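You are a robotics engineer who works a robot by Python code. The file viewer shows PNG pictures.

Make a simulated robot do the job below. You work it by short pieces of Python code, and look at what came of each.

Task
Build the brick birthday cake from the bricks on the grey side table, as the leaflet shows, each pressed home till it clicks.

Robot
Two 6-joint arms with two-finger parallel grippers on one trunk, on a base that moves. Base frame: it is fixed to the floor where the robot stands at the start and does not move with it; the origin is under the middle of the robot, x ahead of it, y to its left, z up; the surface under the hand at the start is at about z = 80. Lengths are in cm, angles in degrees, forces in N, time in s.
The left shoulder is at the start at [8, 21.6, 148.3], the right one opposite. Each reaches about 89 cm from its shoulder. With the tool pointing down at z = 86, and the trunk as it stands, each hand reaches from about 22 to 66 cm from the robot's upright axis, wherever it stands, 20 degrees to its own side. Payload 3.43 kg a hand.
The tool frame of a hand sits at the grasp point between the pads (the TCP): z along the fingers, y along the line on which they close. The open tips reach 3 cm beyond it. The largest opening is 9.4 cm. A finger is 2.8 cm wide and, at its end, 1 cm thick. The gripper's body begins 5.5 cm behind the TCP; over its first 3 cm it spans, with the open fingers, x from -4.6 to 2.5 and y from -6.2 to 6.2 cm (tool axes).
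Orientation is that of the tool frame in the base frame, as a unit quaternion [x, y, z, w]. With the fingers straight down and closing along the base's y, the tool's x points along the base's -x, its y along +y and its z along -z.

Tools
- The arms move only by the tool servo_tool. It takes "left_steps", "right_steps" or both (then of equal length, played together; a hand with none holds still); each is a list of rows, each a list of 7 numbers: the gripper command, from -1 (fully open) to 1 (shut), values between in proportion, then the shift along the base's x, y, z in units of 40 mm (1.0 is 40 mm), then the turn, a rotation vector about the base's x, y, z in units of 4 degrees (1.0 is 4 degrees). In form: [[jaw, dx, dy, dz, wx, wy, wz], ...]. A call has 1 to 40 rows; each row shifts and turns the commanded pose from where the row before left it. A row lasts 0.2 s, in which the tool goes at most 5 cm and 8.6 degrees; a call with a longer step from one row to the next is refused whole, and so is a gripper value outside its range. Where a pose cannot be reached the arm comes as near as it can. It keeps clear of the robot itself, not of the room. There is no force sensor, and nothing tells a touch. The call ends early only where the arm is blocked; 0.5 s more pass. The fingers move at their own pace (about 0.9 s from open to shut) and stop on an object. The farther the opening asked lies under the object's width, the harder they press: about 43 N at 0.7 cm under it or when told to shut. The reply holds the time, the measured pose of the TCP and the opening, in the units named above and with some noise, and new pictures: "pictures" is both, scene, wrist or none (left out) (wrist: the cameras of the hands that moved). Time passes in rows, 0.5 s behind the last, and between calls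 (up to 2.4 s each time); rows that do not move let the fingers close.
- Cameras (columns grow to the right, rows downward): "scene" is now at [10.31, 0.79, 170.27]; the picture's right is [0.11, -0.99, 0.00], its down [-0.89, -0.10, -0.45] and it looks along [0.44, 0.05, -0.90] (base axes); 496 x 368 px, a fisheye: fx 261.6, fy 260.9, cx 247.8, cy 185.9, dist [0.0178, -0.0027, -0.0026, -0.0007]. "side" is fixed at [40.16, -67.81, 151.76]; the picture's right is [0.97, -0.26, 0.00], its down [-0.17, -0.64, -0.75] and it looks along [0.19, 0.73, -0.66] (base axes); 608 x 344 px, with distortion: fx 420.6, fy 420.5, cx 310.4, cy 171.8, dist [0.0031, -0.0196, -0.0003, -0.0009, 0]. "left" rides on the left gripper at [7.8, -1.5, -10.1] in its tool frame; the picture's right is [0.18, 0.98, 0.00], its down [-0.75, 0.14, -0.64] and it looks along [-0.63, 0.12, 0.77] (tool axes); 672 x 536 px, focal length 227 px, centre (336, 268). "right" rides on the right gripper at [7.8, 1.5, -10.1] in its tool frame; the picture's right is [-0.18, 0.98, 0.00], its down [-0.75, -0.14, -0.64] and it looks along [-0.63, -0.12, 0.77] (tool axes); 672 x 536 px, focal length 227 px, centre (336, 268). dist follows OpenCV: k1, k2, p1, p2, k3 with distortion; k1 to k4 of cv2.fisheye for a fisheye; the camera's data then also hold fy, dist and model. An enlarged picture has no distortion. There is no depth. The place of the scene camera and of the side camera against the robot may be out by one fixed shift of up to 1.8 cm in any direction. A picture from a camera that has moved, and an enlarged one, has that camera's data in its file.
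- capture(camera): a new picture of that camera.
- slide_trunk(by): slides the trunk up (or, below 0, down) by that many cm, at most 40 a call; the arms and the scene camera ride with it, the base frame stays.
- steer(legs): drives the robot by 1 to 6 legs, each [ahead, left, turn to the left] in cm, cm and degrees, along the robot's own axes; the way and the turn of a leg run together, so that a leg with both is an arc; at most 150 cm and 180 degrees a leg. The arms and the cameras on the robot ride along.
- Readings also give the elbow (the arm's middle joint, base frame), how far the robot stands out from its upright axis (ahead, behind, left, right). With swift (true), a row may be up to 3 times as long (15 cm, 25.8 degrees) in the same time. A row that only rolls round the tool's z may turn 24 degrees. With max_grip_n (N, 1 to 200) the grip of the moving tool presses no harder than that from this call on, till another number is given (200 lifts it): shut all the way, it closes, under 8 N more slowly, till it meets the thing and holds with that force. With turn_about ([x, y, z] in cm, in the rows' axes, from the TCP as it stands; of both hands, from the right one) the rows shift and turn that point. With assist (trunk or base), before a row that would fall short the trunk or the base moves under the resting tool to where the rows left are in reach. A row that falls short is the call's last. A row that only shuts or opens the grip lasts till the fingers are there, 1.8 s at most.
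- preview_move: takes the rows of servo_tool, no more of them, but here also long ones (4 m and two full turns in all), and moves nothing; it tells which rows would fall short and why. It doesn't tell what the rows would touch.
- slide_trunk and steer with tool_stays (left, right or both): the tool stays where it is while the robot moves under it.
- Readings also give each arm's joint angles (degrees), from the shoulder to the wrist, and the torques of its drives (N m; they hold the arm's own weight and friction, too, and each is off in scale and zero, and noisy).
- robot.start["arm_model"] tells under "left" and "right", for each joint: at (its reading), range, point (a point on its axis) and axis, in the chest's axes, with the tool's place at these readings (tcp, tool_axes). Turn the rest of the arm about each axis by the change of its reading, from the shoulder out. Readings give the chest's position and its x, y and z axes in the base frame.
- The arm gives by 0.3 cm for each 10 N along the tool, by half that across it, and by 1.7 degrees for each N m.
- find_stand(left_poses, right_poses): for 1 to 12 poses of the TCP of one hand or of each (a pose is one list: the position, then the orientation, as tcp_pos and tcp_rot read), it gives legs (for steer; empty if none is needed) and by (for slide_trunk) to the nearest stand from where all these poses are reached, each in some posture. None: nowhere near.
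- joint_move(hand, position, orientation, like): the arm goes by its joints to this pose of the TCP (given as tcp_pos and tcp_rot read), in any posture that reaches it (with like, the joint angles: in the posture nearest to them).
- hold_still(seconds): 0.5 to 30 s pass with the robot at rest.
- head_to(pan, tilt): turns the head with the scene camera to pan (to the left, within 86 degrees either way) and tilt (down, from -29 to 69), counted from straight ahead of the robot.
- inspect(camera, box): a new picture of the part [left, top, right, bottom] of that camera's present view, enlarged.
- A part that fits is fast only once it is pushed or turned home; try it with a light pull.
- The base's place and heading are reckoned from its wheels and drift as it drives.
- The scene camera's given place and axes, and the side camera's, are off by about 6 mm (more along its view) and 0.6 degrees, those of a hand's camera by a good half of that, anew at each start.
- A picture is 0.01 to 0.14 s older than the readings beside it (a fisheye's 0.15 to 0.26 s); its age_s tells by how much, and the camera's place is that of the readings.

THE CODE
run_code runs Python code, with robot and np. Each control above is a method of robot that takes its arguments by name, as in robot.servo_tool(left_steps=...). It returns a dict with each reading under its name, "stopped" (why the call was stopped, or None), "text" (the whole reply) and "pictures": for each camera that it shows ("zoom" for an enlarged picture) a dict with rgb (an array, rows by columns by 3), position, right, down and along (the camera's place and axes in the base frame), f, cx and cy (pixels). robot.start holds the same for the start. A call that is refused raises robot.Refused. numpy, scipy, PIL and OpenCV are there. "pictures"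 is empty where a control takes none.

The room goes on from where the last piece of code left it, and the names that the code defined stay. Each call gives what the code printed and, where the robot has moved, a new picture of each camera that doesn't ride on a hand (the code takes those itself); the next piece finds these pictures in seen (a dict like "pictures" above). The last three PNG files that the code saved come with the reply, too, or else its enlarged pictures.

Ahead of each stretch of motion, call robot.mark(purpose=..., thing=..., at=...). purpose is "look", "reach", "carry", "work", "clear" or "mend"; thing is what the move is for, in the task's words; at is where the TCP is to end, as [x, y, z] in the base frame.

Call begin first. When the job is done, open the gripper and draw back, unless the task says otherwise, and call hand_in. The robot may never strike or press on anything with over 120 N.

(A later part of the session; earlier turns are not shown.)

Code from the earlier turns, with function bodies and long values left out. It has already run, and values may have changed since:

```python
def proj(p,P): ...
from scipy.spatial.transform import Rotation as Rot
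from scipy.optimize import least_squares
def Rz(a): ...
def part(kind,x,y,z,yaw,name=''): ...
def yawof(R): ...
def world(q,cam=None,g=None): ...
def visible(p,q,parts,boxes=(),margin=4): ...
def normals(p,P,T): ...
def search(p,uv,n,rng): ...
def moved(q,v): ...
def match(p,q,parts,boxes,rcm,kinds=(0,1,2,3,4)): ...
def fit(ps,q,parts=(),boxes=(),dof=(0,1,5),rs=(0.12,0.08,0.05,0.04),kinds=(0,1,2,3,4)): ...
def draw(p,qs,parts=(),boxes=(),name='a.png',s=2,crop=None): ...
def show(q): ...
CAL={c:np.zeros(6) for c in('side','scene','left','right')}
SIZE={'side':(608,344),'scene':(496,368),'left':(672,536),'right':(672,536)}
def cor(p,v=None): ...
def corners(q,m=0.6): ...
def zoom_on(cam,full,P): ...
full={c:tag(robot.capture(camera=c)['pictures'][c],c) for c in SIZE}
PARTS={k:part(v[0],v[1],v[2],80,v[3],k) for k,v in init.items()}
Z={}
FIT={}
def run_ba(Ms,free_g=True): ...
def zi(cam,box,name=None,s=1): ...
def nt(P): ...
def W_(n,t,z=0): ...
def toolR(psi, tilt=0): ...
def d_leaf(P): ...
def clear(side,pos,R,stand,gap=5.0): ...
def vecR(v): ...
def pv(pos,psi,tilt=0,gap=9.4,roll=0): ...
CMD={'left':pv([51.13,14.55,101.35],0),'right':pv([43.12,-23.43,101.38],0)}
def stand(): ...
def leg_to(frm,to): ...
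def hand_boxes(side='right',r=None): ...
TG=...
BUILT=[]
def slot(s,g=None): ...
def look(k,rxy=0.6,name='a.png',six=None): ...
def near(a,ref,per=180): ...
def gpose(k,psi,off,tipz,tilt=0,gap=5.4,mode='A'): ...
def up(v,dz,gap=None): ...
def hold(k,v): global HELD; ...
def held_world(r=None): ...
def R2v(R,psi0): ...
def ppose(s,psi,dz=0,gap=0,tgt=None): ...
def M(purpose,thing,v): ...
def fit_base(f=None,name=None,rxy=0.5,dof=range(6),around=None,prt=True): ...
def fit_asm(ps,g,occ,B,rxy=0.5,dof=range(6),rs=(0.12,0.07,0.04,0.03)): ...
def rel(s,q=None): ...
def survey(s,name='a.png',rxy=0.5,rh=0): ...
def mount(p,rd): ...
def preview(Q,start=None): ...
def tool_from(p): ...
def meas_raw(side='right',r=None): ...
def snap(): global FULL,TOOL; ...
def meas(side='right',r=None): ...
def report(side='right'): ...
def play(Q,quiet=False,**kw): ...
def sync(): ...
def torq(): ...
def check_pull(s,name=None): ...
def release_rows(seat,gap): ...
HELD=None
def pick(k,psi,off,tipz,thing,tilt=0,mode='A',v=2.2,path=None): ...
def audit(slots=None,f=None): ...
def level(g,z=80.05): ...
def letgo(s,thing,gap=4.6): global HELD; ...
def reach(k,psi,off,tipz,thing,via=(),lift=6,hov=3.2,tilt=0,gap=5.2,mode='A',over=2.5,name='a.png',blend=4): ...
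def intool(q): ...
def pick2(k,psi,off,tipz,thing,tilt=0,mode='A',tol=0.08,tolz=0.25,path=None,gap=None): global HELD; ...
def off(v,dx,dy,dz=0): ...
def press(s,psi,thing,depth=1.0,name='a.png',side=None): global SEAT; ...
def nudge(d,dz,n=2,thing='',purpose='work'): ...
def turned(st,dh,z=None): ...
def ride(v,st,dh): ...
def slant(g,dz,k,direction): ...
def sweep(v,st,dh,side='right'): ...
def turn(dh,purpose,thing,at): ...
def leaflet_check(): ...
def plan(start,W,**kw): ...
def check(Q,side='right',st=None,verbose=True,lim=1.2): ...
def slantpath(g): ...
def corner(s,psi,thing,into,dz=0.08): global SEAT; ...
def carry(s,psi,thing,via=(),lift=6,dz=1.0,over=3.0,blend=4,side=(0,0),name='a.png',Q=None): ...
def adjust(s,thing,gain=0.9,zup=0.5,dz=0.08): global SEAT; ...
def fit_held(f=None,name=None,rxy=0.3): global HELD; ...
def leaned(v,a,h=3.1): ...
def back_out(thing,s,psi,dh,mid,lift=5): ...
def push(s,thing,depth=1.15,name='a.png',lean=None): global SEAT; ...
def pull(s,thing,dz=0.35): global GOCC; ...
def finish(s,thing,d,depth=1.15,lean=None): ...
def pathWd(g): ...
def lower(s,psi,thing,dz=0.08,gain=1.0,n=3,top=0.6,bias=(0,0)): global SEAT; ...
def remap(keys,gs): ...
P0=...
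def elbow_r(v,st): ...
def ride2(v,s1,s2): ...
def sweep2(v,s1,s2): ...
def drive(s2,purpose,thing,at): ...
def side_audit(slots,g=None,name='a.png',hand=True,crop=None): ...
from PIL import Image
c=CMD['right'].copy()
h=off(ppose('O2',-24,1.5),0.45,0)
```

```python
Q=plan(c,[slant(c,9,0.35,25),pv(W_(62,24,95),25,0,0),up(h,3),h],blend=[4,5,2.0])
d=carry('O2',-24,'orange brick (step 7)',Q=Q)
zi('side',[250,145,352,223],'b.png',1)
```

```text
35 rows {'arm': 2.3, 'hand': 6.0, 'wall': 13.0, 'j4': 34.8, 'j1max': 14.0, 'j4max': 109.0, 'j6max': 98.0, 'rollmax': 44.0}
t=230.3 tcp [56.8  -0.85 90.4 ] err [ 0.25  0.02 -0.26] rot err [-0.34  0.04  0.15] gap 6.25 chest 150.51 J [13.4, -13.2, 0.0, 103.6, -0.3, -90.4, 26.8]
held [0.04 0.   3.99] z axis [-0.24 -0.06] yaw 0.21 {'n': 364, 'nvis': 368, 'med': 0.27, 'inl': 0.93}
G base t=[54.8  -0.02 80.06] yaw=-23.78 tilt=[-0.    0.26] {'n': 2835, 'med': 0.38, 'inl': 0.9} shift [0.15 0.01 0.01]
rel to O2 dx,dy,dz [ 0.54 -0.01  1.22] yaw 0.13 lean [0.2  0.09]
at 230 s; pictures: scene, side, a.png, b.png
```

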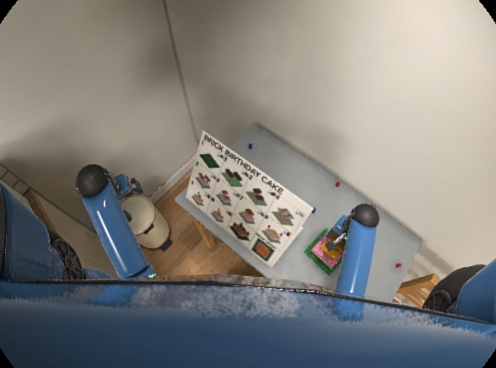

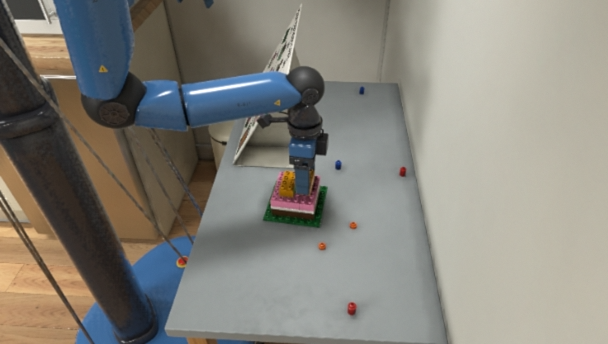

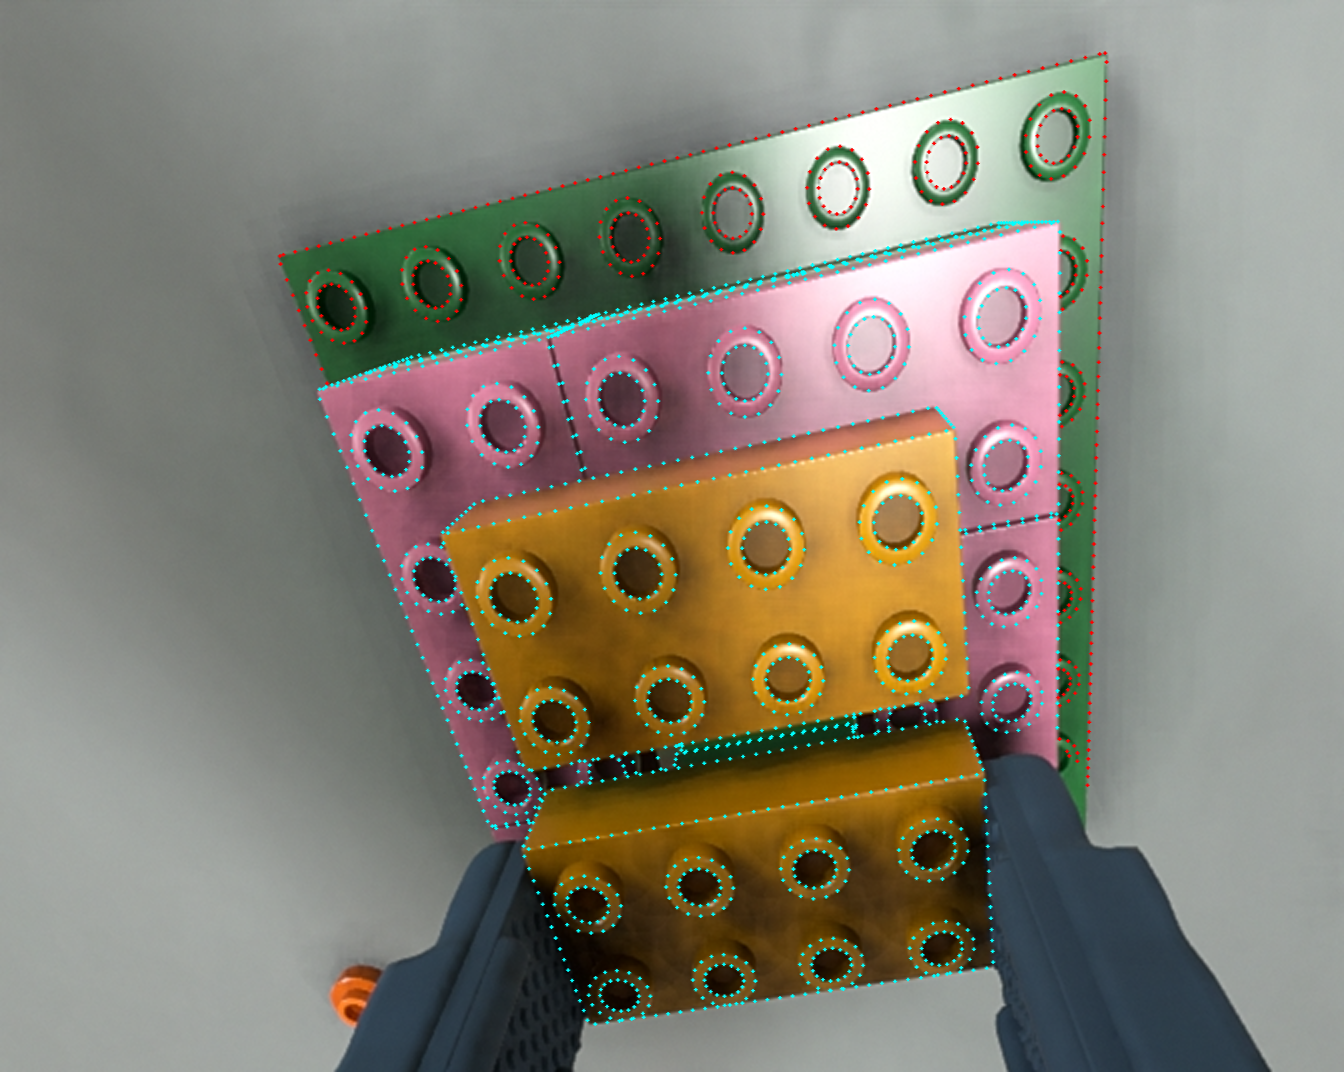

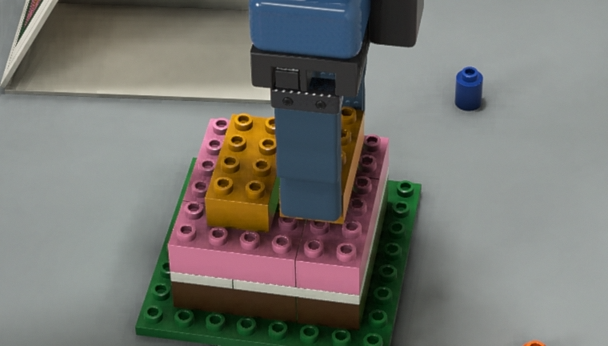

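```python
TH='orange brick (step 7)'
d=corner('O2',-24,TH,(-0.07,0))
```

```text
11 rows {'arm': 8.9, 'hand': 7.1, 'wall': 22.5, 'j4': 101.9, 'j1max': 13.0, 'j4max': 104.0, 'j6max': 90.0, 'rollmax': 28.0}
t=231.8 tcp [56.19 -0.64 89.6 ] err [-0.07 -0.02  0.34] rot err [0.14 0.17 0.17] gap 6.25 chest 150.51 J [13.0, -13.8, 0.0, 102.6, -0.3, -88.6, 27.2]
torques [ 0.56  4.88  0.39  6.48 -0.11  0.01  0.  ]
held [0.04 0.   4.  ] z axis [-0.26 -0.  ] yaw 0.25 {'n': 352, 'nvis': 357, 'med': 0.25, 'inl': 0.93}
G base t=[54.7  -0.   80.13] yaw=-23.75 tilt=[-0.04  0.18] {'n': 2344, 'med': 0.38, 'inl': 0.92} shift [-0.11  0.01  0.07]
rel to O2 dx,dy,dz [ 0.   -0.01  0.36] yaw 0.11 lean [0.23 0.09]
at 232 s; pictures: scene, side, 1252_zoom.png, 1253_zoom.png, 1254_zoom.png
```

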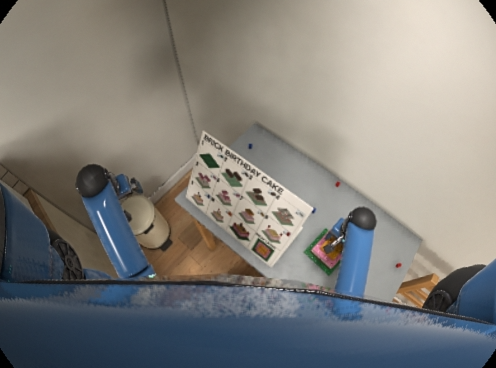

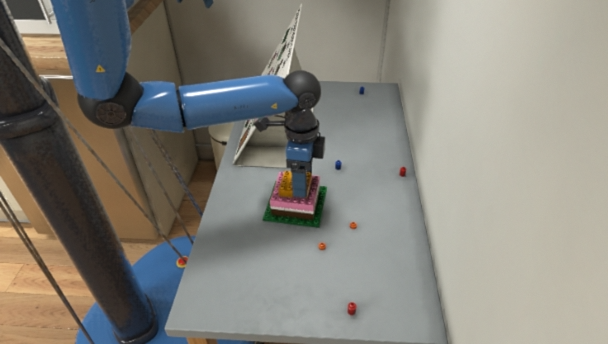

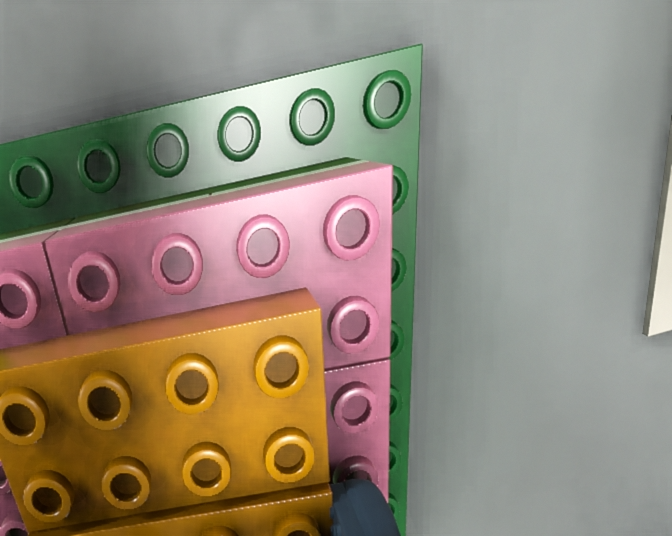

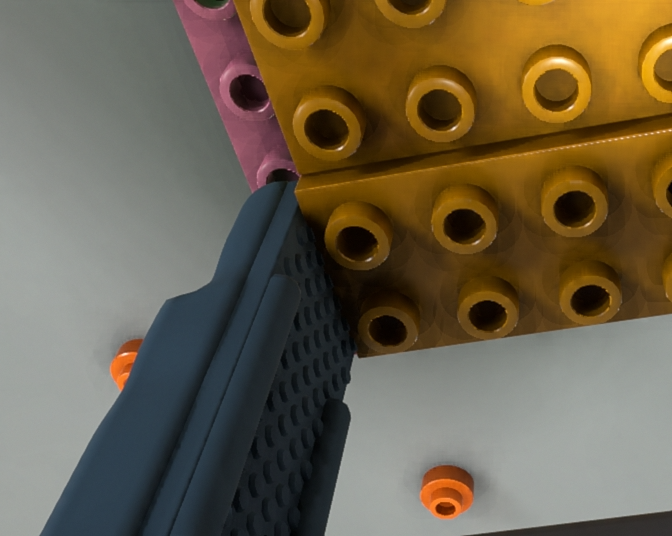

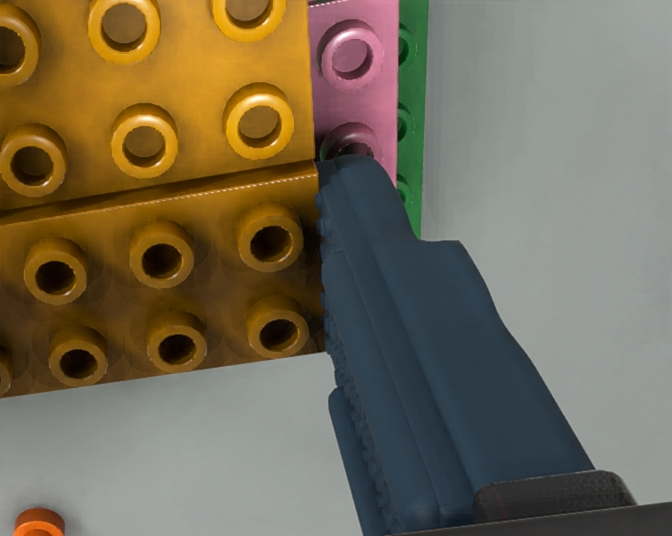

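```python
r=finish('O2',TH,d,lean=0)
```

```text
t=233.0 tcp [56.18 -0.68 89.25] err [-0.09 -0.06  1.21] rot err [-0.02 -0.25  0.16] gap 6.25 chest 150.66 J [12.9, -13.6, 0.0, 101.5, -0.4, -87.6, 27.3]
torques [-0.22  0.56  0.46  0.35  0.54  0.68 -0.03]
G base t=[54.71 -0.06 80.12] yaw=-23.73 tilt=[-0.07  0.19] {'n': 2522, 'med': 0.35, 'inl': 0.93} shift [ 0.01 -0.05 -0.01]
held [ 0.04 -0.    4.  ] z axis [-0.3  0. ] yaw 0.24 {'n': 350, 'nvis': 354, 'med': 0.31, 'inl': 0.92}
rel to O2 dx,dy,dz [ 0.01 -0.01 -0.  ] yaw 0.08 lean [-0.15  0.08]
side G base t=[54.37 -0.65 80.12] yaw=-24.52 tilt=[-0.01  0.23] {'n': 2016, 'med': 0.36, 'inl': 0.94}
O2 dz 0.029 lean [-0.6   0.02] {'n': 41, 'nvis': 42, 'med': 0.13, 'inl': 0.98}
t=234.0 tcp [56.07 -0.58 89.66] err [-0.19  0.04  0.13] rot err [0.12 0.09 0.23] gap 6.25 chest 150.31 J [12.8, -13.9, 0.0, 102.9, -0.4, -88.9, 27.4]
torques [-0.11  5.64  0.24  7.1   0.04  0.06 -0.01]
held [ 0.04 -0.    4.  ] z axis [-0.34  0.01] yaw 0.25 {'n': 349, 'nvis': 353, 'med': 0.32, 'inl': 0.91}
G base t=[54.55  0.06 80.55] yaw=-23.67 tilt=[0.24 0.11] {'n': 2517, 'med': 0.36, 'inl': 0.93} shift [-0.01  0.02  0.  ]
rel to O2 dx,dy,dz [ 0.01 -0.01 -0.  ] yaw 0.08 lean [-0.06  0.05]
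at 234 s; pictures: scene, side, a.png
```

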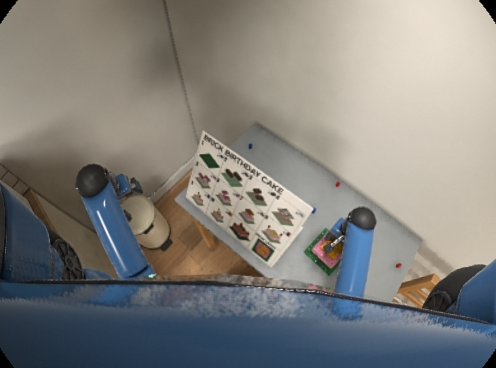

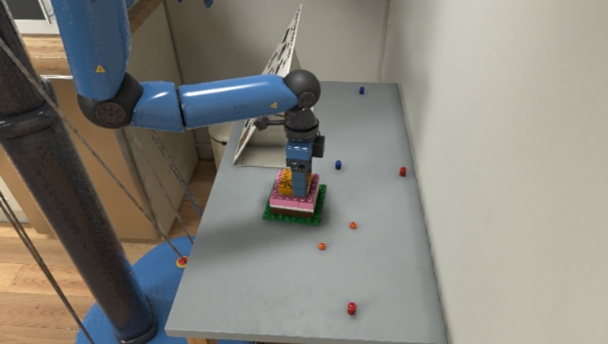

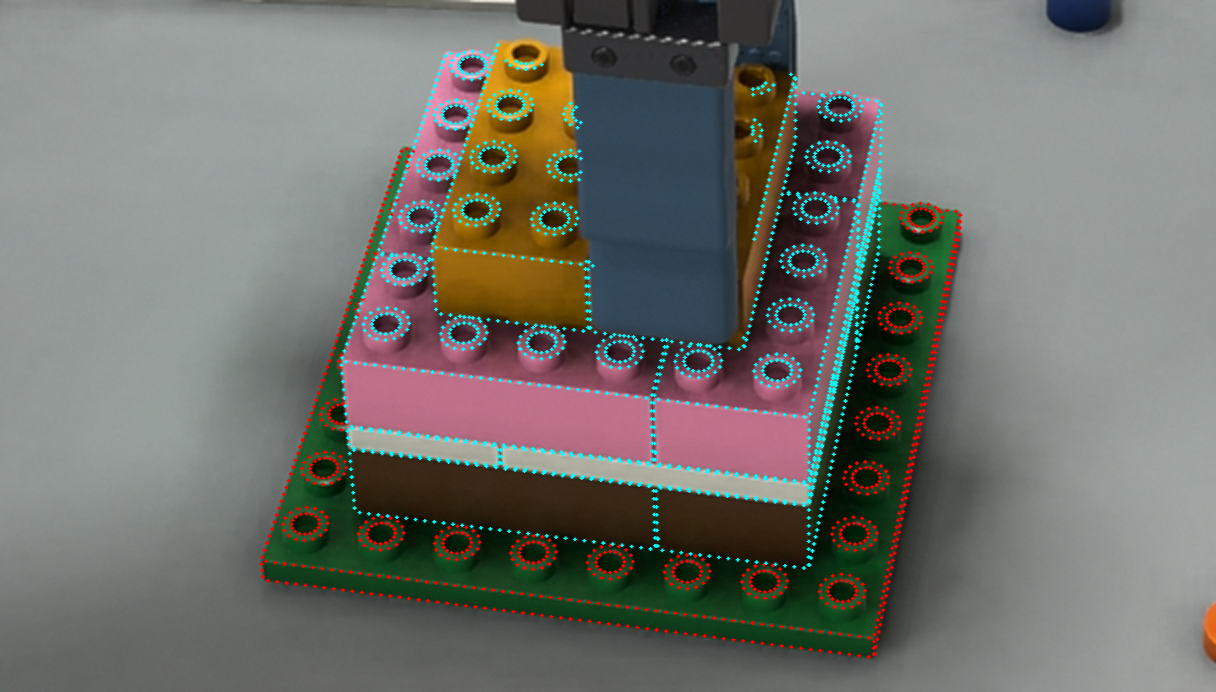

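```python
zi('scene',[228,196,312,268],'a.png',2)
PARTS['G']=dict(PARTS['G'],t=np.r_[PARTS['G']['t'][:2],80.05])
G=level(PARTS['G'])
st=stand()
def info(v,gap=3.2):
    k=clear('right',v[:3],vecR(v),st,gap)
    if k is None: return None
    return {a:round(float(k[a]),1) for a in ('arm','hand','wall','j4','j6','roll')},round(elbow_r(v,st),1)
def at_slot(s,psi,of,tipz,tilt):
    T=slot(s,G); R=toolR(psi,tilt); tip=T['t']+Rz(psi)@np.array([of,0,0])+[0,0,tipz]; return pv(tip-3*R[:,2],psi,tilt,0)
for s in ('R1','R2'):
    for psi,of in((-24,-0.75),(-44,-0.42),(-54,-0.2),(-66,0),(111,0),(96,0.2),(66,0.75)):
        for tilt in(0,14):
            print(s,psi,tilt,info(at_slot(s,psi,of,0.7,tilt)))
for psi in (-18,-30,-45,-66,72):
  for tilt in(0,8,12,14,18):
    print('Rb',psi,tilt,info(gpose('Rb',psi,-0.2,0.7,tilt,3.5)))
for psi in(-66,-24,66,111): print('Ra',psi,info(gpose('Ra',psi,0,0.7,0,3.5)))
print(robot.start['arm_model']['right'].keys() if hasattr(robot.start['arm_model']['right'],'keys') else robot.start['arm_model']['right'])
```

```text
R1 -24 0 ({'arm': 3.9, 'hand': 2.5, 'wall': 28.7, 'j4': 105.1, 'j6': 87.0, 'roll': -43.4}, 21.9)
R1 -24 14 ({'arm': 3.8, 'hand': 2.3, 'wall': 31.1, 'j4': 107.7, 'j6': 76.1, 'roll': -54.7}, 24.4)
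R1 -44 0 ({'arm': 3.8, 'hand': 1.4, 'wall': 27.7, 'j4': 104.7, 'j6': 87.1, 'roll': -63.1}, 21.9)
R1 -44 14 ({'arm': 2.3, 'hand': 0.6, 'wall': 29.9, 'j4': 105.5, 'j6': 81.9, 'roll': -76.3}, 24.0)
R1 -54 0 ({'arm': 3.8, 'hand': 0.8, 'wall': 27.5, 'j4': 104.5, 'j6': 87.2, 'roll': -72.6}, 21.8)
R1 -54 14 ({'arm': 1.7, 'hand': 0.4, 'wall': 29.4, 'j4': 104.3, 'j6': 84.7, 'roll': -86.2}, 23.7)
R1 -66 0 ({'arm': 4.0, 'hand': 0.3, 'wall': 27.2, 'j4': 104.4, 'j6': 87.2, 'roll': -84.2}, 21.8)
R1 -66 14 ({'arm': 1.1, 'hand': 0.1, 'wall': 29.1, 'j4': 102.9, 'j6': 87.9, 'roll': -97.6}, 23.4)
R1 111 0 ({'arm': 4.0, 'hand': 2.4, 'wall': 25.8, 'j4': 104.4, 'j6': 87.2, 'roll': 92.8}, 21.8)
R1 111 14 ({'arm': 7.6, 'hand': 5.8, 'wall': 23.5, 'j4': 101.9, 'j6': 90.1, 'roll': 105.8}, 20.4)
R1 96 0 ({'arm': 3.8, 'hand': 2.8, 'wall': 27.4, 'j4': 104.4, 'j6': 87.2, 'roll': 77.3}, 21.8)
R1 96 14 ({'arm': 7.6, 'hand': 6.3, 'wall': 25.6, 'j4': 103.7, 'j6': 86.1, 'roll': 90.8}, 20.0)
R1 66 0 ({'arm': 3.2, 'hand': 1.8, 'wall': 27.8, 'j4': 103.8, 'j6': 87.3, 'roll': 46.5}, 21.9)
R1 66 14 ({'arm': 7.1, 'hand': 4.6, 'wall': 28.1, 'j4': 106.4, 'j6': 77.4, 'roll': 57.7}, 20.2)
R2 -24 0 ({'arm': 13.5, 'hand': 11.6, 'wall': 21.5, 'j4': 101.5, 'j6': 87.9, 'roll': -18.3}, 20.0)
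R2 -24 14 ({'arm': 12.1, 'hand': 10.8, 'wall': 23.9, 'j4': 106.4, 'j6': 71.9, 'roll': -23.1}, 18.6)
R2 -44 0 ({'arm': 13.5, 'hand': 8.3, 'wall': 20.5, 'j4': 101.0, 'j6': 88.0, 'roll': -38.4}, 20.2)
R2 -44 14 ({'arm': 10.1, 'hand': 6.8, 'wall': 22.7, 'j4': 104.7, 'j6': 76.0, 'roll': -47.2}, 19.6)
R2 -54 0 ({'arm': 13.6, 'hand': 7.3, 'wall': 20.3, 'j4': 100.7, 'j6': 88.0, 'roll': -48.1}, 20.3)
R2 -54 14 ({'arm': 9.3, 'hand': 5.1, 'wall': 22.3, 'j4': 103.6, 'j6': 78.6, 'roll': -58.4}, 19.9)
R2 -66 0 ({'arm': 13.8, 'hand': 7.1, 'wall': 20.0, 'j4': 100.6, 'j6': 88.0, 'roll': -59.8}, 20.3)
R2 -66 14 ({'arm': 8.7, 'hand': 4.7, 'wall': 21.9, 'j4': 102.2, 'j6': 81.8, 'roll': -71.2}, 20.3)
R2 111 0 ({'arm': 13.8, 'hand': 13.1, 'wall': 18.6, 'j4': 100.6, 'j6': 88.0, 'roll': 117.2}, 20.3)
R2 111 14 ({'arm': 17.8, 'hand': 16.5, 'wall': 16.3, 'j4': 94.8, 'j6': 95.6, 'roll': 126.8}, 22.1)
R2 96 0 ({'arm': 13.6, 'hand': 13.4, 'wall': 20.2, 'j4': 100.6, 'j6': 88.0, 'roll': 101.8}, 20.3)
R2 96 14 ({'arm': 18.1, 'hand': 16.9, 'wall': 18.4, 'j4': 96.8, 'j6': 92.5, 'roll': 112.8}, 21.0)
R2 66 0 ({'arm': 13.1, 'hand': 12.1, 'wall': 20.6, 'j4': 100.2, 'j6': 88.1, 'roll': 70.7}, 20.5)
R2 66 14 ({'arm': 17.2, 'hand': 15.2, 'wall': 20.9, 'j4': 100.6, 'j6': 84.8, 'roll': 82.5}, 19.1)
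Rb -18 0 None
Rb -18 8 ({'arm': 10.2, 'hand': 15.5, 'wall': 0.8, 'j4': 20.7, 'j6': 51.2, 'roll': -25.8}, 41.4)
Rb -18 12 ({'arm': 8.2, 'hand': 14.6, 'wall': 1.5, 'j4': 32.5, 'j6': 53.0, 'roll': -26.7}, 38.5)
Rb -18 14 ({'arm': 7.6, 'hand': 14.1, 'wall': 1.9, 'j4': 35.9, 'j6': 52.6, 'roll': -27.1}, 37.5)
Rb -18 18 ({'arm': 6.6, 'hand': 13.3, 'wall': 2.6, 'j4': 40.9, 'j6': 50.9, 'roll': -28.0}, 35.8)
Rb -30 0 None
Rb -30 8 None
Rb -30 12 ({'arm': 8.3, 'hand': 15.0, 'wall': 1.0, 'j4': 27.9, 'j6': 52.5, 'roll': -39.7}, 39.4)
Rb -30 14 ({'arm': 7.5, 'hand': 14.5, 'wall': 1.3, 'j4': 31.4, 'j6': 52.6, 'roll': -40.3}, 38.4)
Rb -30 18 ({'arm': 6.2, 'hand': 13.6, 'wall': 2.0, 'j4': 36.3, 'j6': 51.8, 'roll': -41.6}, 36.7)
Rb -45 0 None
Rb -45 8 None
Rb -45 12 None
Rb -45 14 ({'arm': 8.7, 'hand': 14.9, 'wall': 0.8, 'j4': 18.6, 'j6': 49.9, 'roll': -56.5}, 40.9)
Rb -45 18 ({'arm': 6.9, 'hand': 14.0, 'wall': 1.4, 'j4': 24.9, 'j6': 51.2, 'roll': -58.0}, 39.0)
Rb -66 0 None
Rb -66 8 None
Rb -66 12 None
Rb -66 14 None
Rb -66 18 None
Rb 72 0 None
Rb 72 8 None
Rb 72 12 None
Rb 72 14 None
Rb 72 18 None
Ra -66 ({'arm': 24.6, 'hand': 31.7, 'wall': 11.1, 'j4': 67.8, 'j6': 76.8, 'roll': -22.8}, 32.2)
Ra -24 ({'arm': 24.6, 'hand': 35.2, 'wall': 11.8, 'j4': 67.8, 'j6': 76.8, 'roll': 19.2}, 32.2)
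Ra 66 ({'arm': 24.6, 'hand': 37.3, 'wall': 11.8, 'j4': 67.8, 'j6': 76.8, 'roll': 109.2}, 32.2)
Ra 111 ({'arm': 24.6, 'hand': 37.6, 'wall': 9.7, 'j4': 67.8, 'j6': 76.8, 'roll': 154.2}, 32.2)
dict_keys(['at', 'range', 'point', 'axis', 'slides', 'tcp', 'tool_axes'])
at 234 s; pictures: a.png
```

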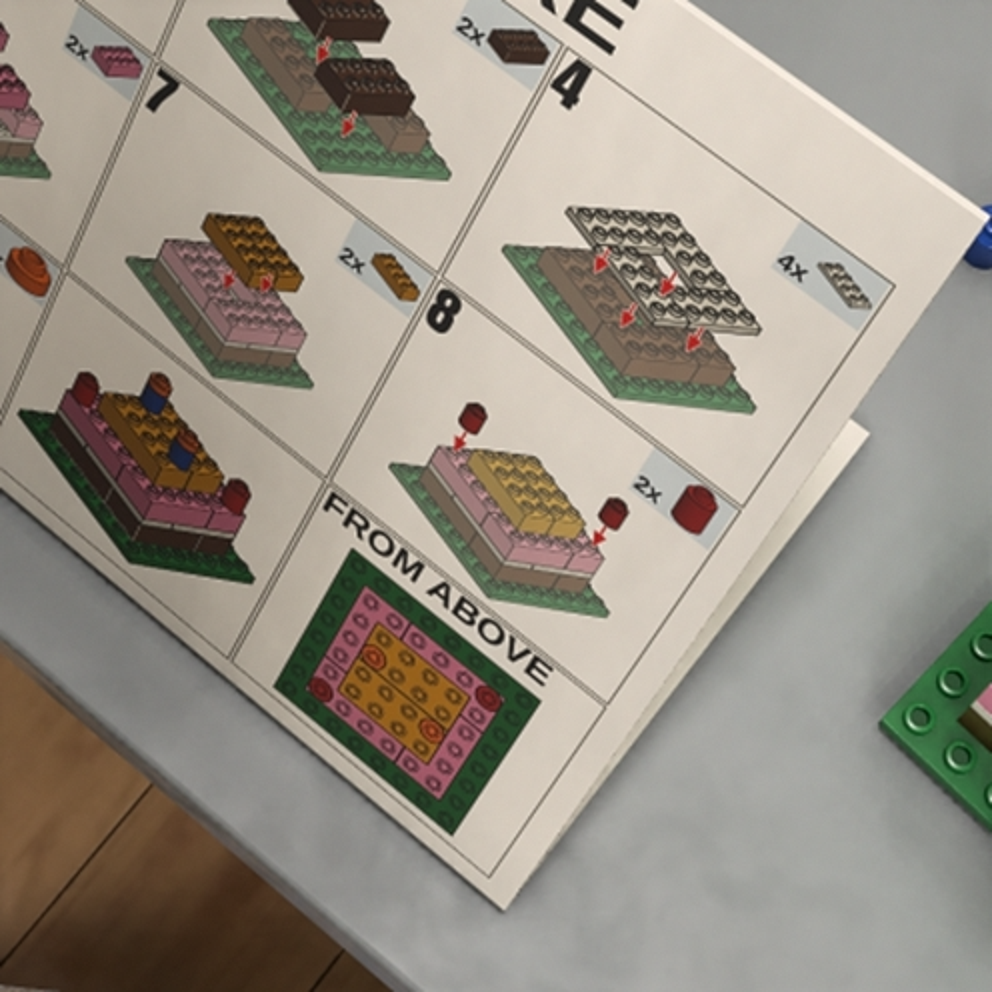

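```python
letgo('O2',TH,gap=7.6)
TH='red round brick (step 8)'
q,inf=reach('Rb',-18,-0.7,0.65,TH,via=(),lift=5,hov=3.0,tilt=14,gap=3.6,over=2.5)
print(nt(q['t']))
```

```text
21 rows {'arm': 7.3, 'hand': 3.8, 'wall': 2.4, 'j4': 50.9, 'j1max': 13.0, 'j4max': 109.0, 'j6max': 95.0, 'rollmax': 29.0}
t=237.7 tcp [80.9   3.66 86.81] err [-0.23 -0.17  0.2 ] rot err [ 0.36  0.05 -0.05] gap 3.65 chest 150.32 J [7.6, 23.2, 0.0, 51.3, -7.0, -62.2, 29.9]
Traceback (most recent call last):
  File "code39", line 8, in reach
    M('reach',thing,g); play(Q); return look(k,name=name)
                                        ~~~~^^^^^^^^^^^^^
  File "code25", line 17, in look
    f=snap(); q0=PARTS[k]; p=cor(zoom_on('right',f,corners(q0,1.0))); B=hand_boxes()
                                                   ~~~~~~~^^^^^^^^
  File "code12", line 18, in corners
    a,b,h=dims(q['kind']); return np.array([[sx*(a+m),sy*(b+m),z] for sx in(-1,1) for sy in(-1,1) for z in(0,h+0.4)])@q['R'].T+q['t']
          ~~~~^^^^^^^^^^^
  File "code11", line 11, in dims
    g=g or G; nx,ny,hk=KINDS[kind]; return nx*g['p']/2-g['gap'],ny*g['p']/2-g['gap'],g[hk]
                                              ~^^^^^
KeyError: 'p'
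at 238 s; pictures: scene, side
```

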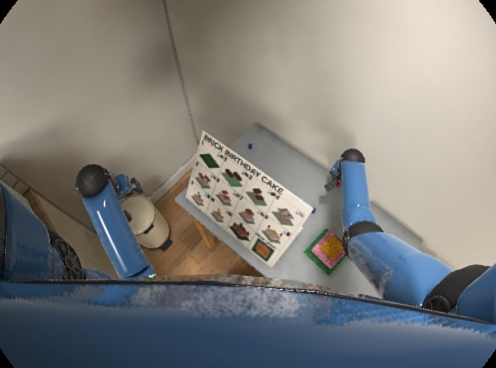

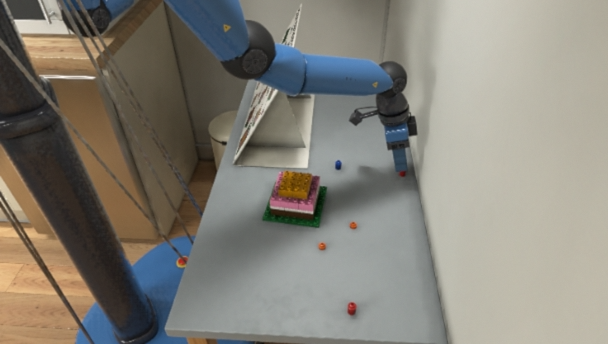

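```python
import linecache,re
names=[k for k in linecache.cache if k.startswith('code')]
import time
G=dict(p=1.6,ro=0.48,ri=0.30,sh=0.34,hb=1.92,hp=0.64,gap=0.02,rr=0.78)
print(len(Z),len(FIT),list(SIZE),list(P0))
_keepP=dict(PARTS); _keepC={k:v.copy() for k,v in CAL.items()}
try:
    PARTS.update({k:P0[k] for k in P0}); names=list(PARTS); cams=list(SIZE); gk=['ro','ri','sh','hb','hp','gap','rr']
    for it in range(3):
        _Ms={}
        for (c_,k_),p_ in Z.items():
            if k_ not in PARTS: continue
            FIT[c_,k_]=fit([cor(p_)],PARTS[k_],rs=(0.1,))[0]
            m_=match(cor(p_),FIT[c_,k_],[],[],0.06)
            if m_: _Ms[c_,k_]=m_
        (Q_,C_,g_),s_=run_ba(_Ms); PARTS.update(Q_); G.update(g_)
        print(it,s_.cost,{k:round(v,3) for k,v in G.items()})
finally:
    PARTS.clear(); PARTS.update(_keepP); CAL.update(_keepC)
GEOM=dict(G)
```

```text
54 54 ['side', 'scene', 'left', 'right'] ['Pa', 'Pb', 'Pc', 'Pd', 'Oa', 'Ob', 'Ra', 'Rb', 'La', 'Lb', 'Da', 'Db']
0 3026.07287554062 {'p': 1.6, 'ro': np.float64(0.462), 'ri': np.float64(0.292), 'sh': np.float64(0.391), 'hb': np.float64(1.88), 'hp': np.float64(0.575), 'gap': np.float64(0.029), 'rr': np.float64(0.778)}
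1 3231.5718967578005 {'p': 1.6, 'ro': np.float64(0.455), 'ri': np.float64(0.29), 'sh': np.float64(0.409), 'hb': np.float64(1.867), 'hp': np.float64(0.565), 'gap': np.float64(0.027), 'rr': np.float64(0.773)}
2 3046.753017654271 {'p': 1.6, 'ro': np.float64(0.45), 'ri': np.float64(0.293), 'sh': np.float64(0.4), 'hb': np.float64(1.88), 'hp': np.float64(0.561), 'gap': np.float64(0.035), 'rr': np.float64(0.78)}
at 238 s; pictures: none, as the robot has not moved
```

```python
import glob,os
L_=sorted([f for f in glob.glob('pics/*.png')],key=lambda f:int(os.path.basename(f).split('_')[0]))
print(L_[-60:])
im_=Image.open('pics/1252_zoom.png'); print(im_.size,im_.info)
print({k:v for k,v in FULL.items() if k not in('rgb','im')})
```

```text
['pics/1212_zoom.png', 'pics/1215_right.png', 'pics/1216_right.png', 'pics/1217_zoom.png', 'pics/1220_right.png', 'pics/1221_right.png', 'pics/1222_zoom.png', 'pics/1223_zoom.png', 'pics/1224_scene.png', 'pics/1225_zoom.png', 'pics/1226_scene.png', 'pics/1226_side.png', 'pics/1227_scene.png', 'pics/1228_side.png', 'pics/1229_right.png', 'pics/1233_side.png', 'pics/1233_scene.png', 'pics/1236_right.png', 'pics/1237_right.png', 'pics/1238_zoom.png', 'pics/1239_zoom.png', 'pics/1240_zoom.png', 'pics/1241_zoom.png', 'pics/1242_zoom.png', 'pics/1243_zoom.png', 'pics/1244_zoom.png', 'pics/1245_side.png', 'pics/1245_scene.png', 'pics/1248_right.png', 'pics/1249_right.png', 'pics/1250_zoom.png', 'pics/1251_zoom.png', 'pics/1252_zoom.png', 'pics/1253_zoom.png', 'pics/1254_zoom.png', 'pics/1255_side.png', 'pics/1255_scene.png', 'pics/1258_right.png', 'pics/1259_right.png', 'pics/1260_zoom.png', 'pics/1261_zoom.png', 'pics/1262_zoom.png', 'pics/1263_zoom.png', 'pics/1264_zoom.png', 'pics/1265_zoom.png', 'pics/1268_right.png', 'pics/1269_right.png', 'pics/1270_zoom.png',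 'pics/1271_zoom.png', 'pics/1272_zoom.png', 'pics/1273_zoom.png', 'pics/1274_zoom.png', 'pics/1275_scene.png', 'pics/1275_side.png', 'pics/1276_zoom.png', 'pics/1279_right.png', 'pics/1282_right.png', 'pics/1283_right.png', 'pics/1284_side.png', 'pics/1284_scene.png']
(672, 536) {}
{'position': array([71.83,  8.12, 94.74]), 'right': array([0.47, 0.88, 0.05]), 'down': array([ 0.5 , -0.32,  0.8 ]), 'along': array([ 0.72, -0.36, -0.59]), 'f': 227.3, 'cx': 336.0, 'cy': 268.0, 'age_s': 0.046, 'cam': 'right', 'R0': array([[ 0.47,  0.5 ,  0.72],
       [ 0.88, -0.32, -0.36],
       [ 0.05,  0.8 , -0.59]]), 'pos0': array([71.83,  8.12, 94.74])}
at 238 s; pictures: none, as the robot has not moved
```

```python
im_.load(); print(im_.text, im_.info)
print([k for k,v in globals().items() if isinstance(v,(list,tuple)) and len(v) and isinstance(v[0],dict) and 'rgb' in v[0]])
for k in ['ps','ph','sp','pm','cm','sideH','fs','fS']:
    v=globals()[k]; print(k,v.get('cam'),v['position'],v['f'],np.asarray(v['rgb']).shape)
```

```text
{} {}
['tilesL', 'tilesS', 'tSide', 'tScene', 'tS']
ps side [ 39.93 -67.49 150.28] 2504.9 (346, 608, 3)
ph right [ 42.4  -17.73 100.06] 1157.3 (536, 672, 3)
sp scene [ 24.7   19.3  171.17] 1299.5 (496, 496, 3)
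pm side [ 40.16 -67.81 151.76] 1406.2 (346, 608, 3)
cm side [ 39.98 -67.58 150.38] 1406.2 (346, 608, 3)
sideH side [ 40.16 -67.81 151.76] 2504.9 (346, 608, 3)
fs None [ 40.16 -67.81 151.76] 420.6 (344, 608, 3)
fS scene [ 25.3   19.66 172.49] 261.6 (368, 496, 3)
at 238 s; pictures: none, as the robot has not moved
```

```python
G=dict(p=1.6,ro=0.46,ri=0.29,sh=0.39,hb=1.92,hp=0.64,gap=0.02,rr=0.78)
def geom_ba(views,keys,occ=(),B=(),rs=(0.08,0.05,0.04,0.03)):
    # views: list of (pics, g)
    gs=[g for _,g in views]
    for rcm in rs:
        D=[]
        for vi,(ps,_) in enumerate(views):
            g=gs[vi]; qs=[g]+[slot(s,g) for s in BUILT]
            for p in ps:
                for q in qs:
                    ok=visible(p,q,[x for x in qs if x is not q]+list(occ),B,margin=10); P,T,K=world(q,p)
                    if q is not g: ok&=K!=3
                    if ok.sum()<4: continue
                    J=np.stack([(world(q,p,{**G,a:G[a]+1e-3})[0]-P)/1e-3 for a in keys],-1)
                    uv,n=normals(p,P[ok],T[ok]); sc=p['f']/((q['t']-p['position'])@p['along']); d,gr=search(p,uv,n,int(max(2,round(rcm*sc)))); m=gr>0.012
                    D.append((vi,p,P[ok][m]-g['t'],J[ok][m],(uv+n*d[:,None])[m],n[m],np.sqrt(np.minimum(gr[m],0.08)/0.08)))
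        nv_=len(views)
        def res(x):
            Rs=[Rot.from_rotvec(np.radians(x[6*i+3:6*i+6])).as_matrix() for i in range(nv_)]
            return np.concatenate([((proj(p,(P+J@x[6*nv_:])@Rs[vi].T+gs[vi]['t']+x[6*vi:6*vi+3])-uv)*n).sum(1)*w for vi,p,P,J,uv,n,w in D])
        s=least_squares(res,np.zeros(6*nv_+len(keys)),loss='cauchy',f_scale=1.0)
        gs=[moved(gs[i],s.x[6*i:6*i+6]) for i in range(nv_)]
        for a,d in zip(keys,s.x[6*nv_:]): G[a]+=d
    print({k:round(float(v),3) for k,v in G.items()},'med',np.median(abs(s.fun)).round(2),len(s.fun)); return gs
def side_view(g=None,top=10):
    g=g or PARTS['G']; return cor(zoom_on('side',full['side'],np.vstack([corners(g,0.1),corners(g,-1.8)+[0,0,top-1]])))
sp_=side_view(top=7.5); gs_,inf=fit_asm([sp_],PARTS['G'],[],[],rxy=0.9,dof=(0,1,3,4,5),rs=(0.15,0.1,0.06,0.05)); print(show(gs_),inf)
gs_=geom_ba([([sp_],gs_)],['ro','ri','sh','gap','hb','hp'])[0]; print(show(gs_))
qs_=[gs_]+[slot(s,gs_) for s in BUILT]; draw(sp_,qs_,qs_,name='b.png',s=2)
q,inf=look('Rb',name=None)
p_=cor(zoom_on('right',FULL,corners(q,0.6))); draw(p_,[q],boxes=hand_boxes(),name='a.png',s=2); print(nt(q['t']))
```

```text
G base t=[54.36 -0.57 80.05] yaw=-24.96 tilt=[-0.04  0.28] {'n': 2553, 'med': 0.37, 'inl': 0.93}
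{'p': 1.6, 'ro': 0.469, 'ri': 0.276, 'sh': 0.405, 'hb': 1.902, 'hp': 0.598, 'gap': 0.045, 'rr': 0.78} med 0.25 2546
G base t=[54.31 -0.81 80.32] yaw=-24.97 tilt=[-0.08  0.14]
Rb cyl t=[82.64  3.35 80.05] yaw=0.76 tilt=[0. 0.] {'n': 110, 'nvis': 111, 'med': 0.72, 'inl': 0.71} shift [ 0.15 -0.04  0.  ]
[77.5 28.9 80. ]
at 238 s; pictures: b.png, a.png
```

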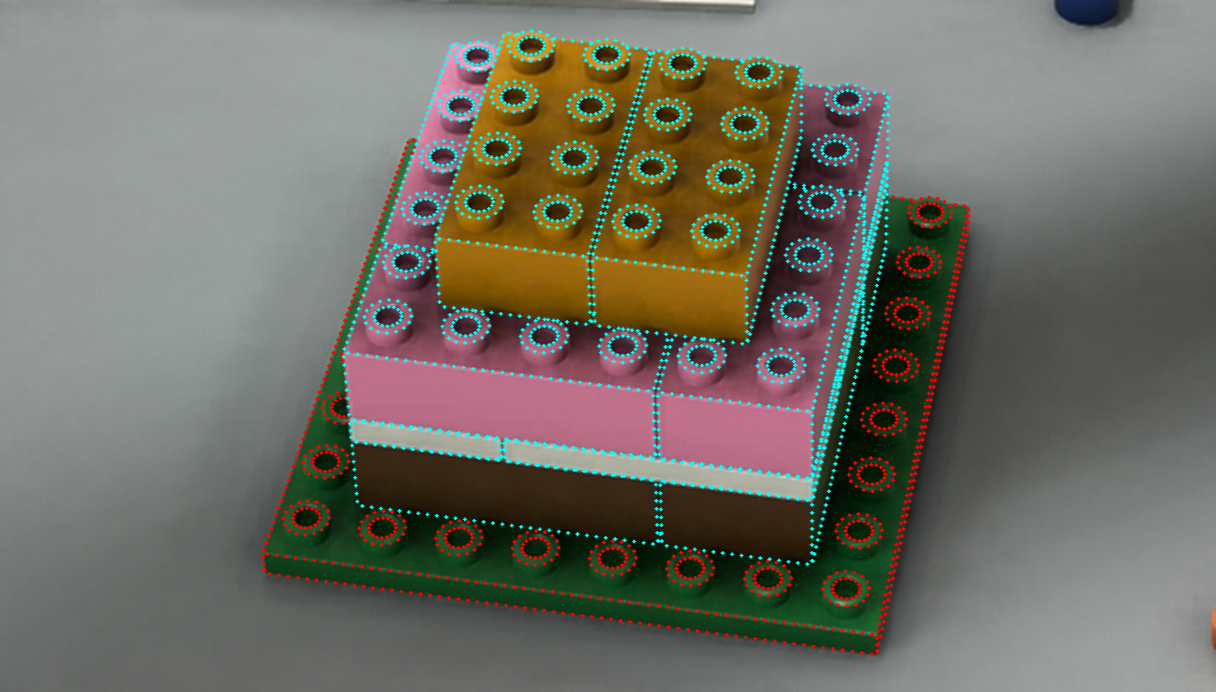

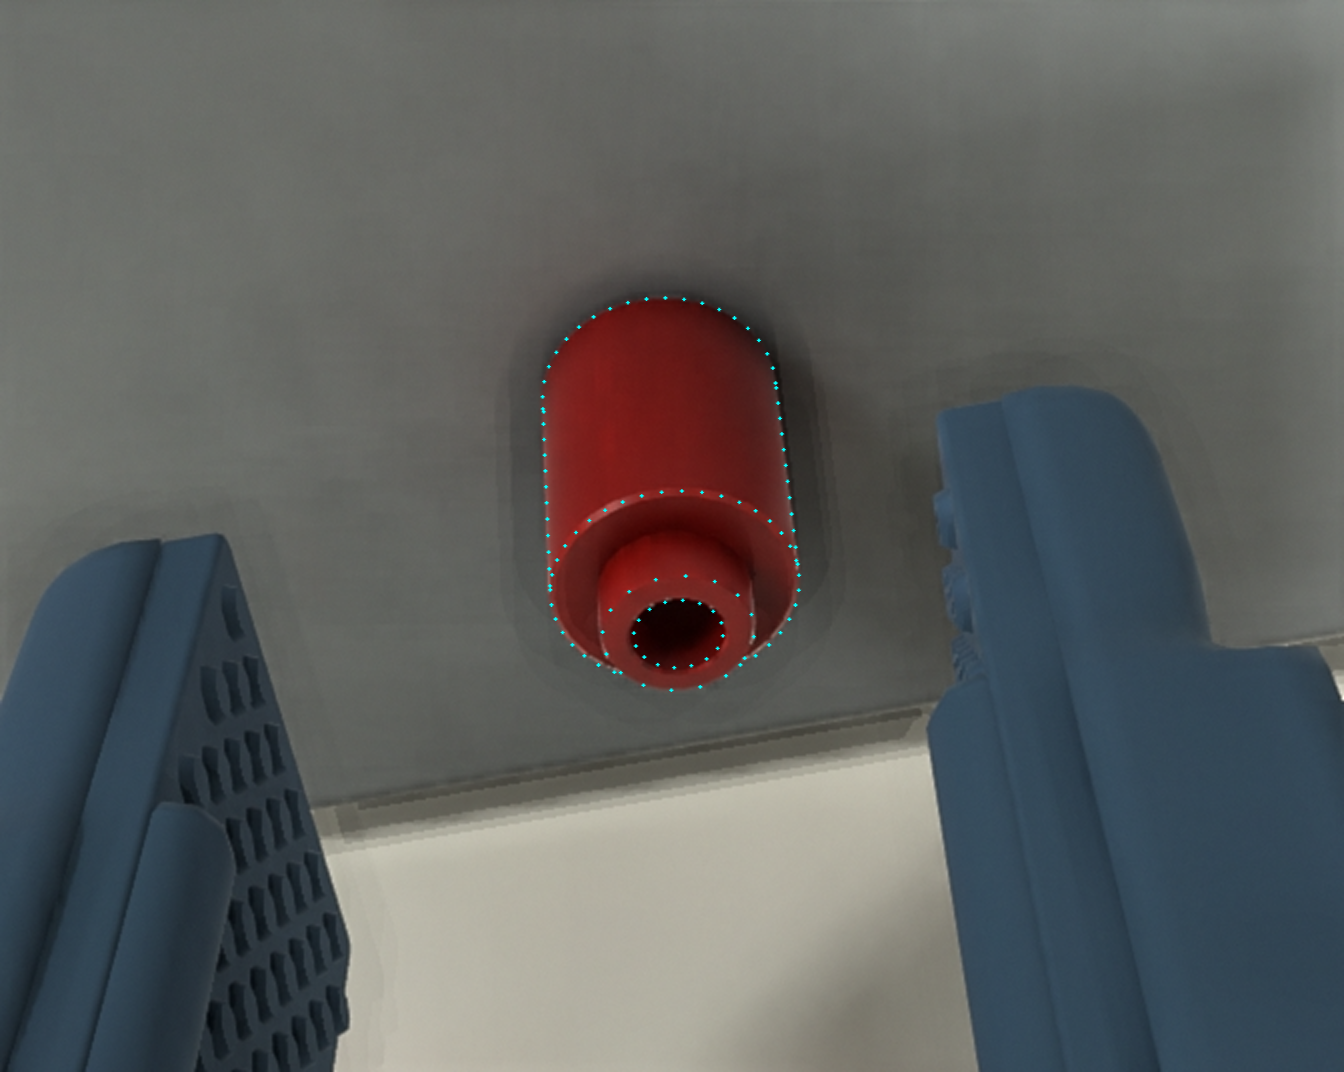

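```python
q,p_=pick2('Rb',-18,-0.7,0.65,TH,tilt=14,tol=0.1)
print(show(q)); v_=gpose('Rb',-18,-0.7,0.65,14); print('planned held',vecR(v_).T@(PARTS['Rb']['t']-v_[:3]))
zi('side',[352,128,454,186],'b.png',1)
```

```text
7 rows {'arm': 7.3, 'hand': 13.8, 'wall': 2.2, 'j4': 37.3, 'j1max': 8.0, 'j4max': 50.0, 'j6max': 61.0, 'rollmax': 27.0}
t=239.0 tcp [81.24  3.94 83.5 ] err [-0.05  0.14 -0.11] rot err [-0.22 -0.03 -0.18] gap 3.65 chest 150.32 J [7.2, 28.5, 0.0, 35.9, -8.5, -52.2, 32.2]
Rb cyl t=[82.7   3.44 80.05] yaw=0.76 tilt=[0. 0.] {'n': 110, 'nvis': 110, 'med': 0.76, 'inl': 0.65} shift [0.06 0.09 0.  ]
left to go (tool axes) [-0.14 -0.02 -0.08]
t=239.8 tcp [81.37  3.85 83.73] err [-0.02  0.11  0.01] rot err [-0.23 -0.11 -0.1 ] gap 1.43 chest 150.32 J [7.4, 28.4, 0.0, 36.4, -8.4, -52.5, 32.0]
held [-0.56 -0.02  3.92] z axis [-13.86  -0.  ] yaw -19.29 {'n': 49, 'nvis': 70, 'med': 0.43, 'inl': 0.88}
Rb cyl t=[82.8   3.35 80.07] yaw=0.66 tilt=[-0.11  0.23]
planned held [-0.52  0.    3.8 ]
at 240 s; pictures: scene, side, a.png, b.png
```

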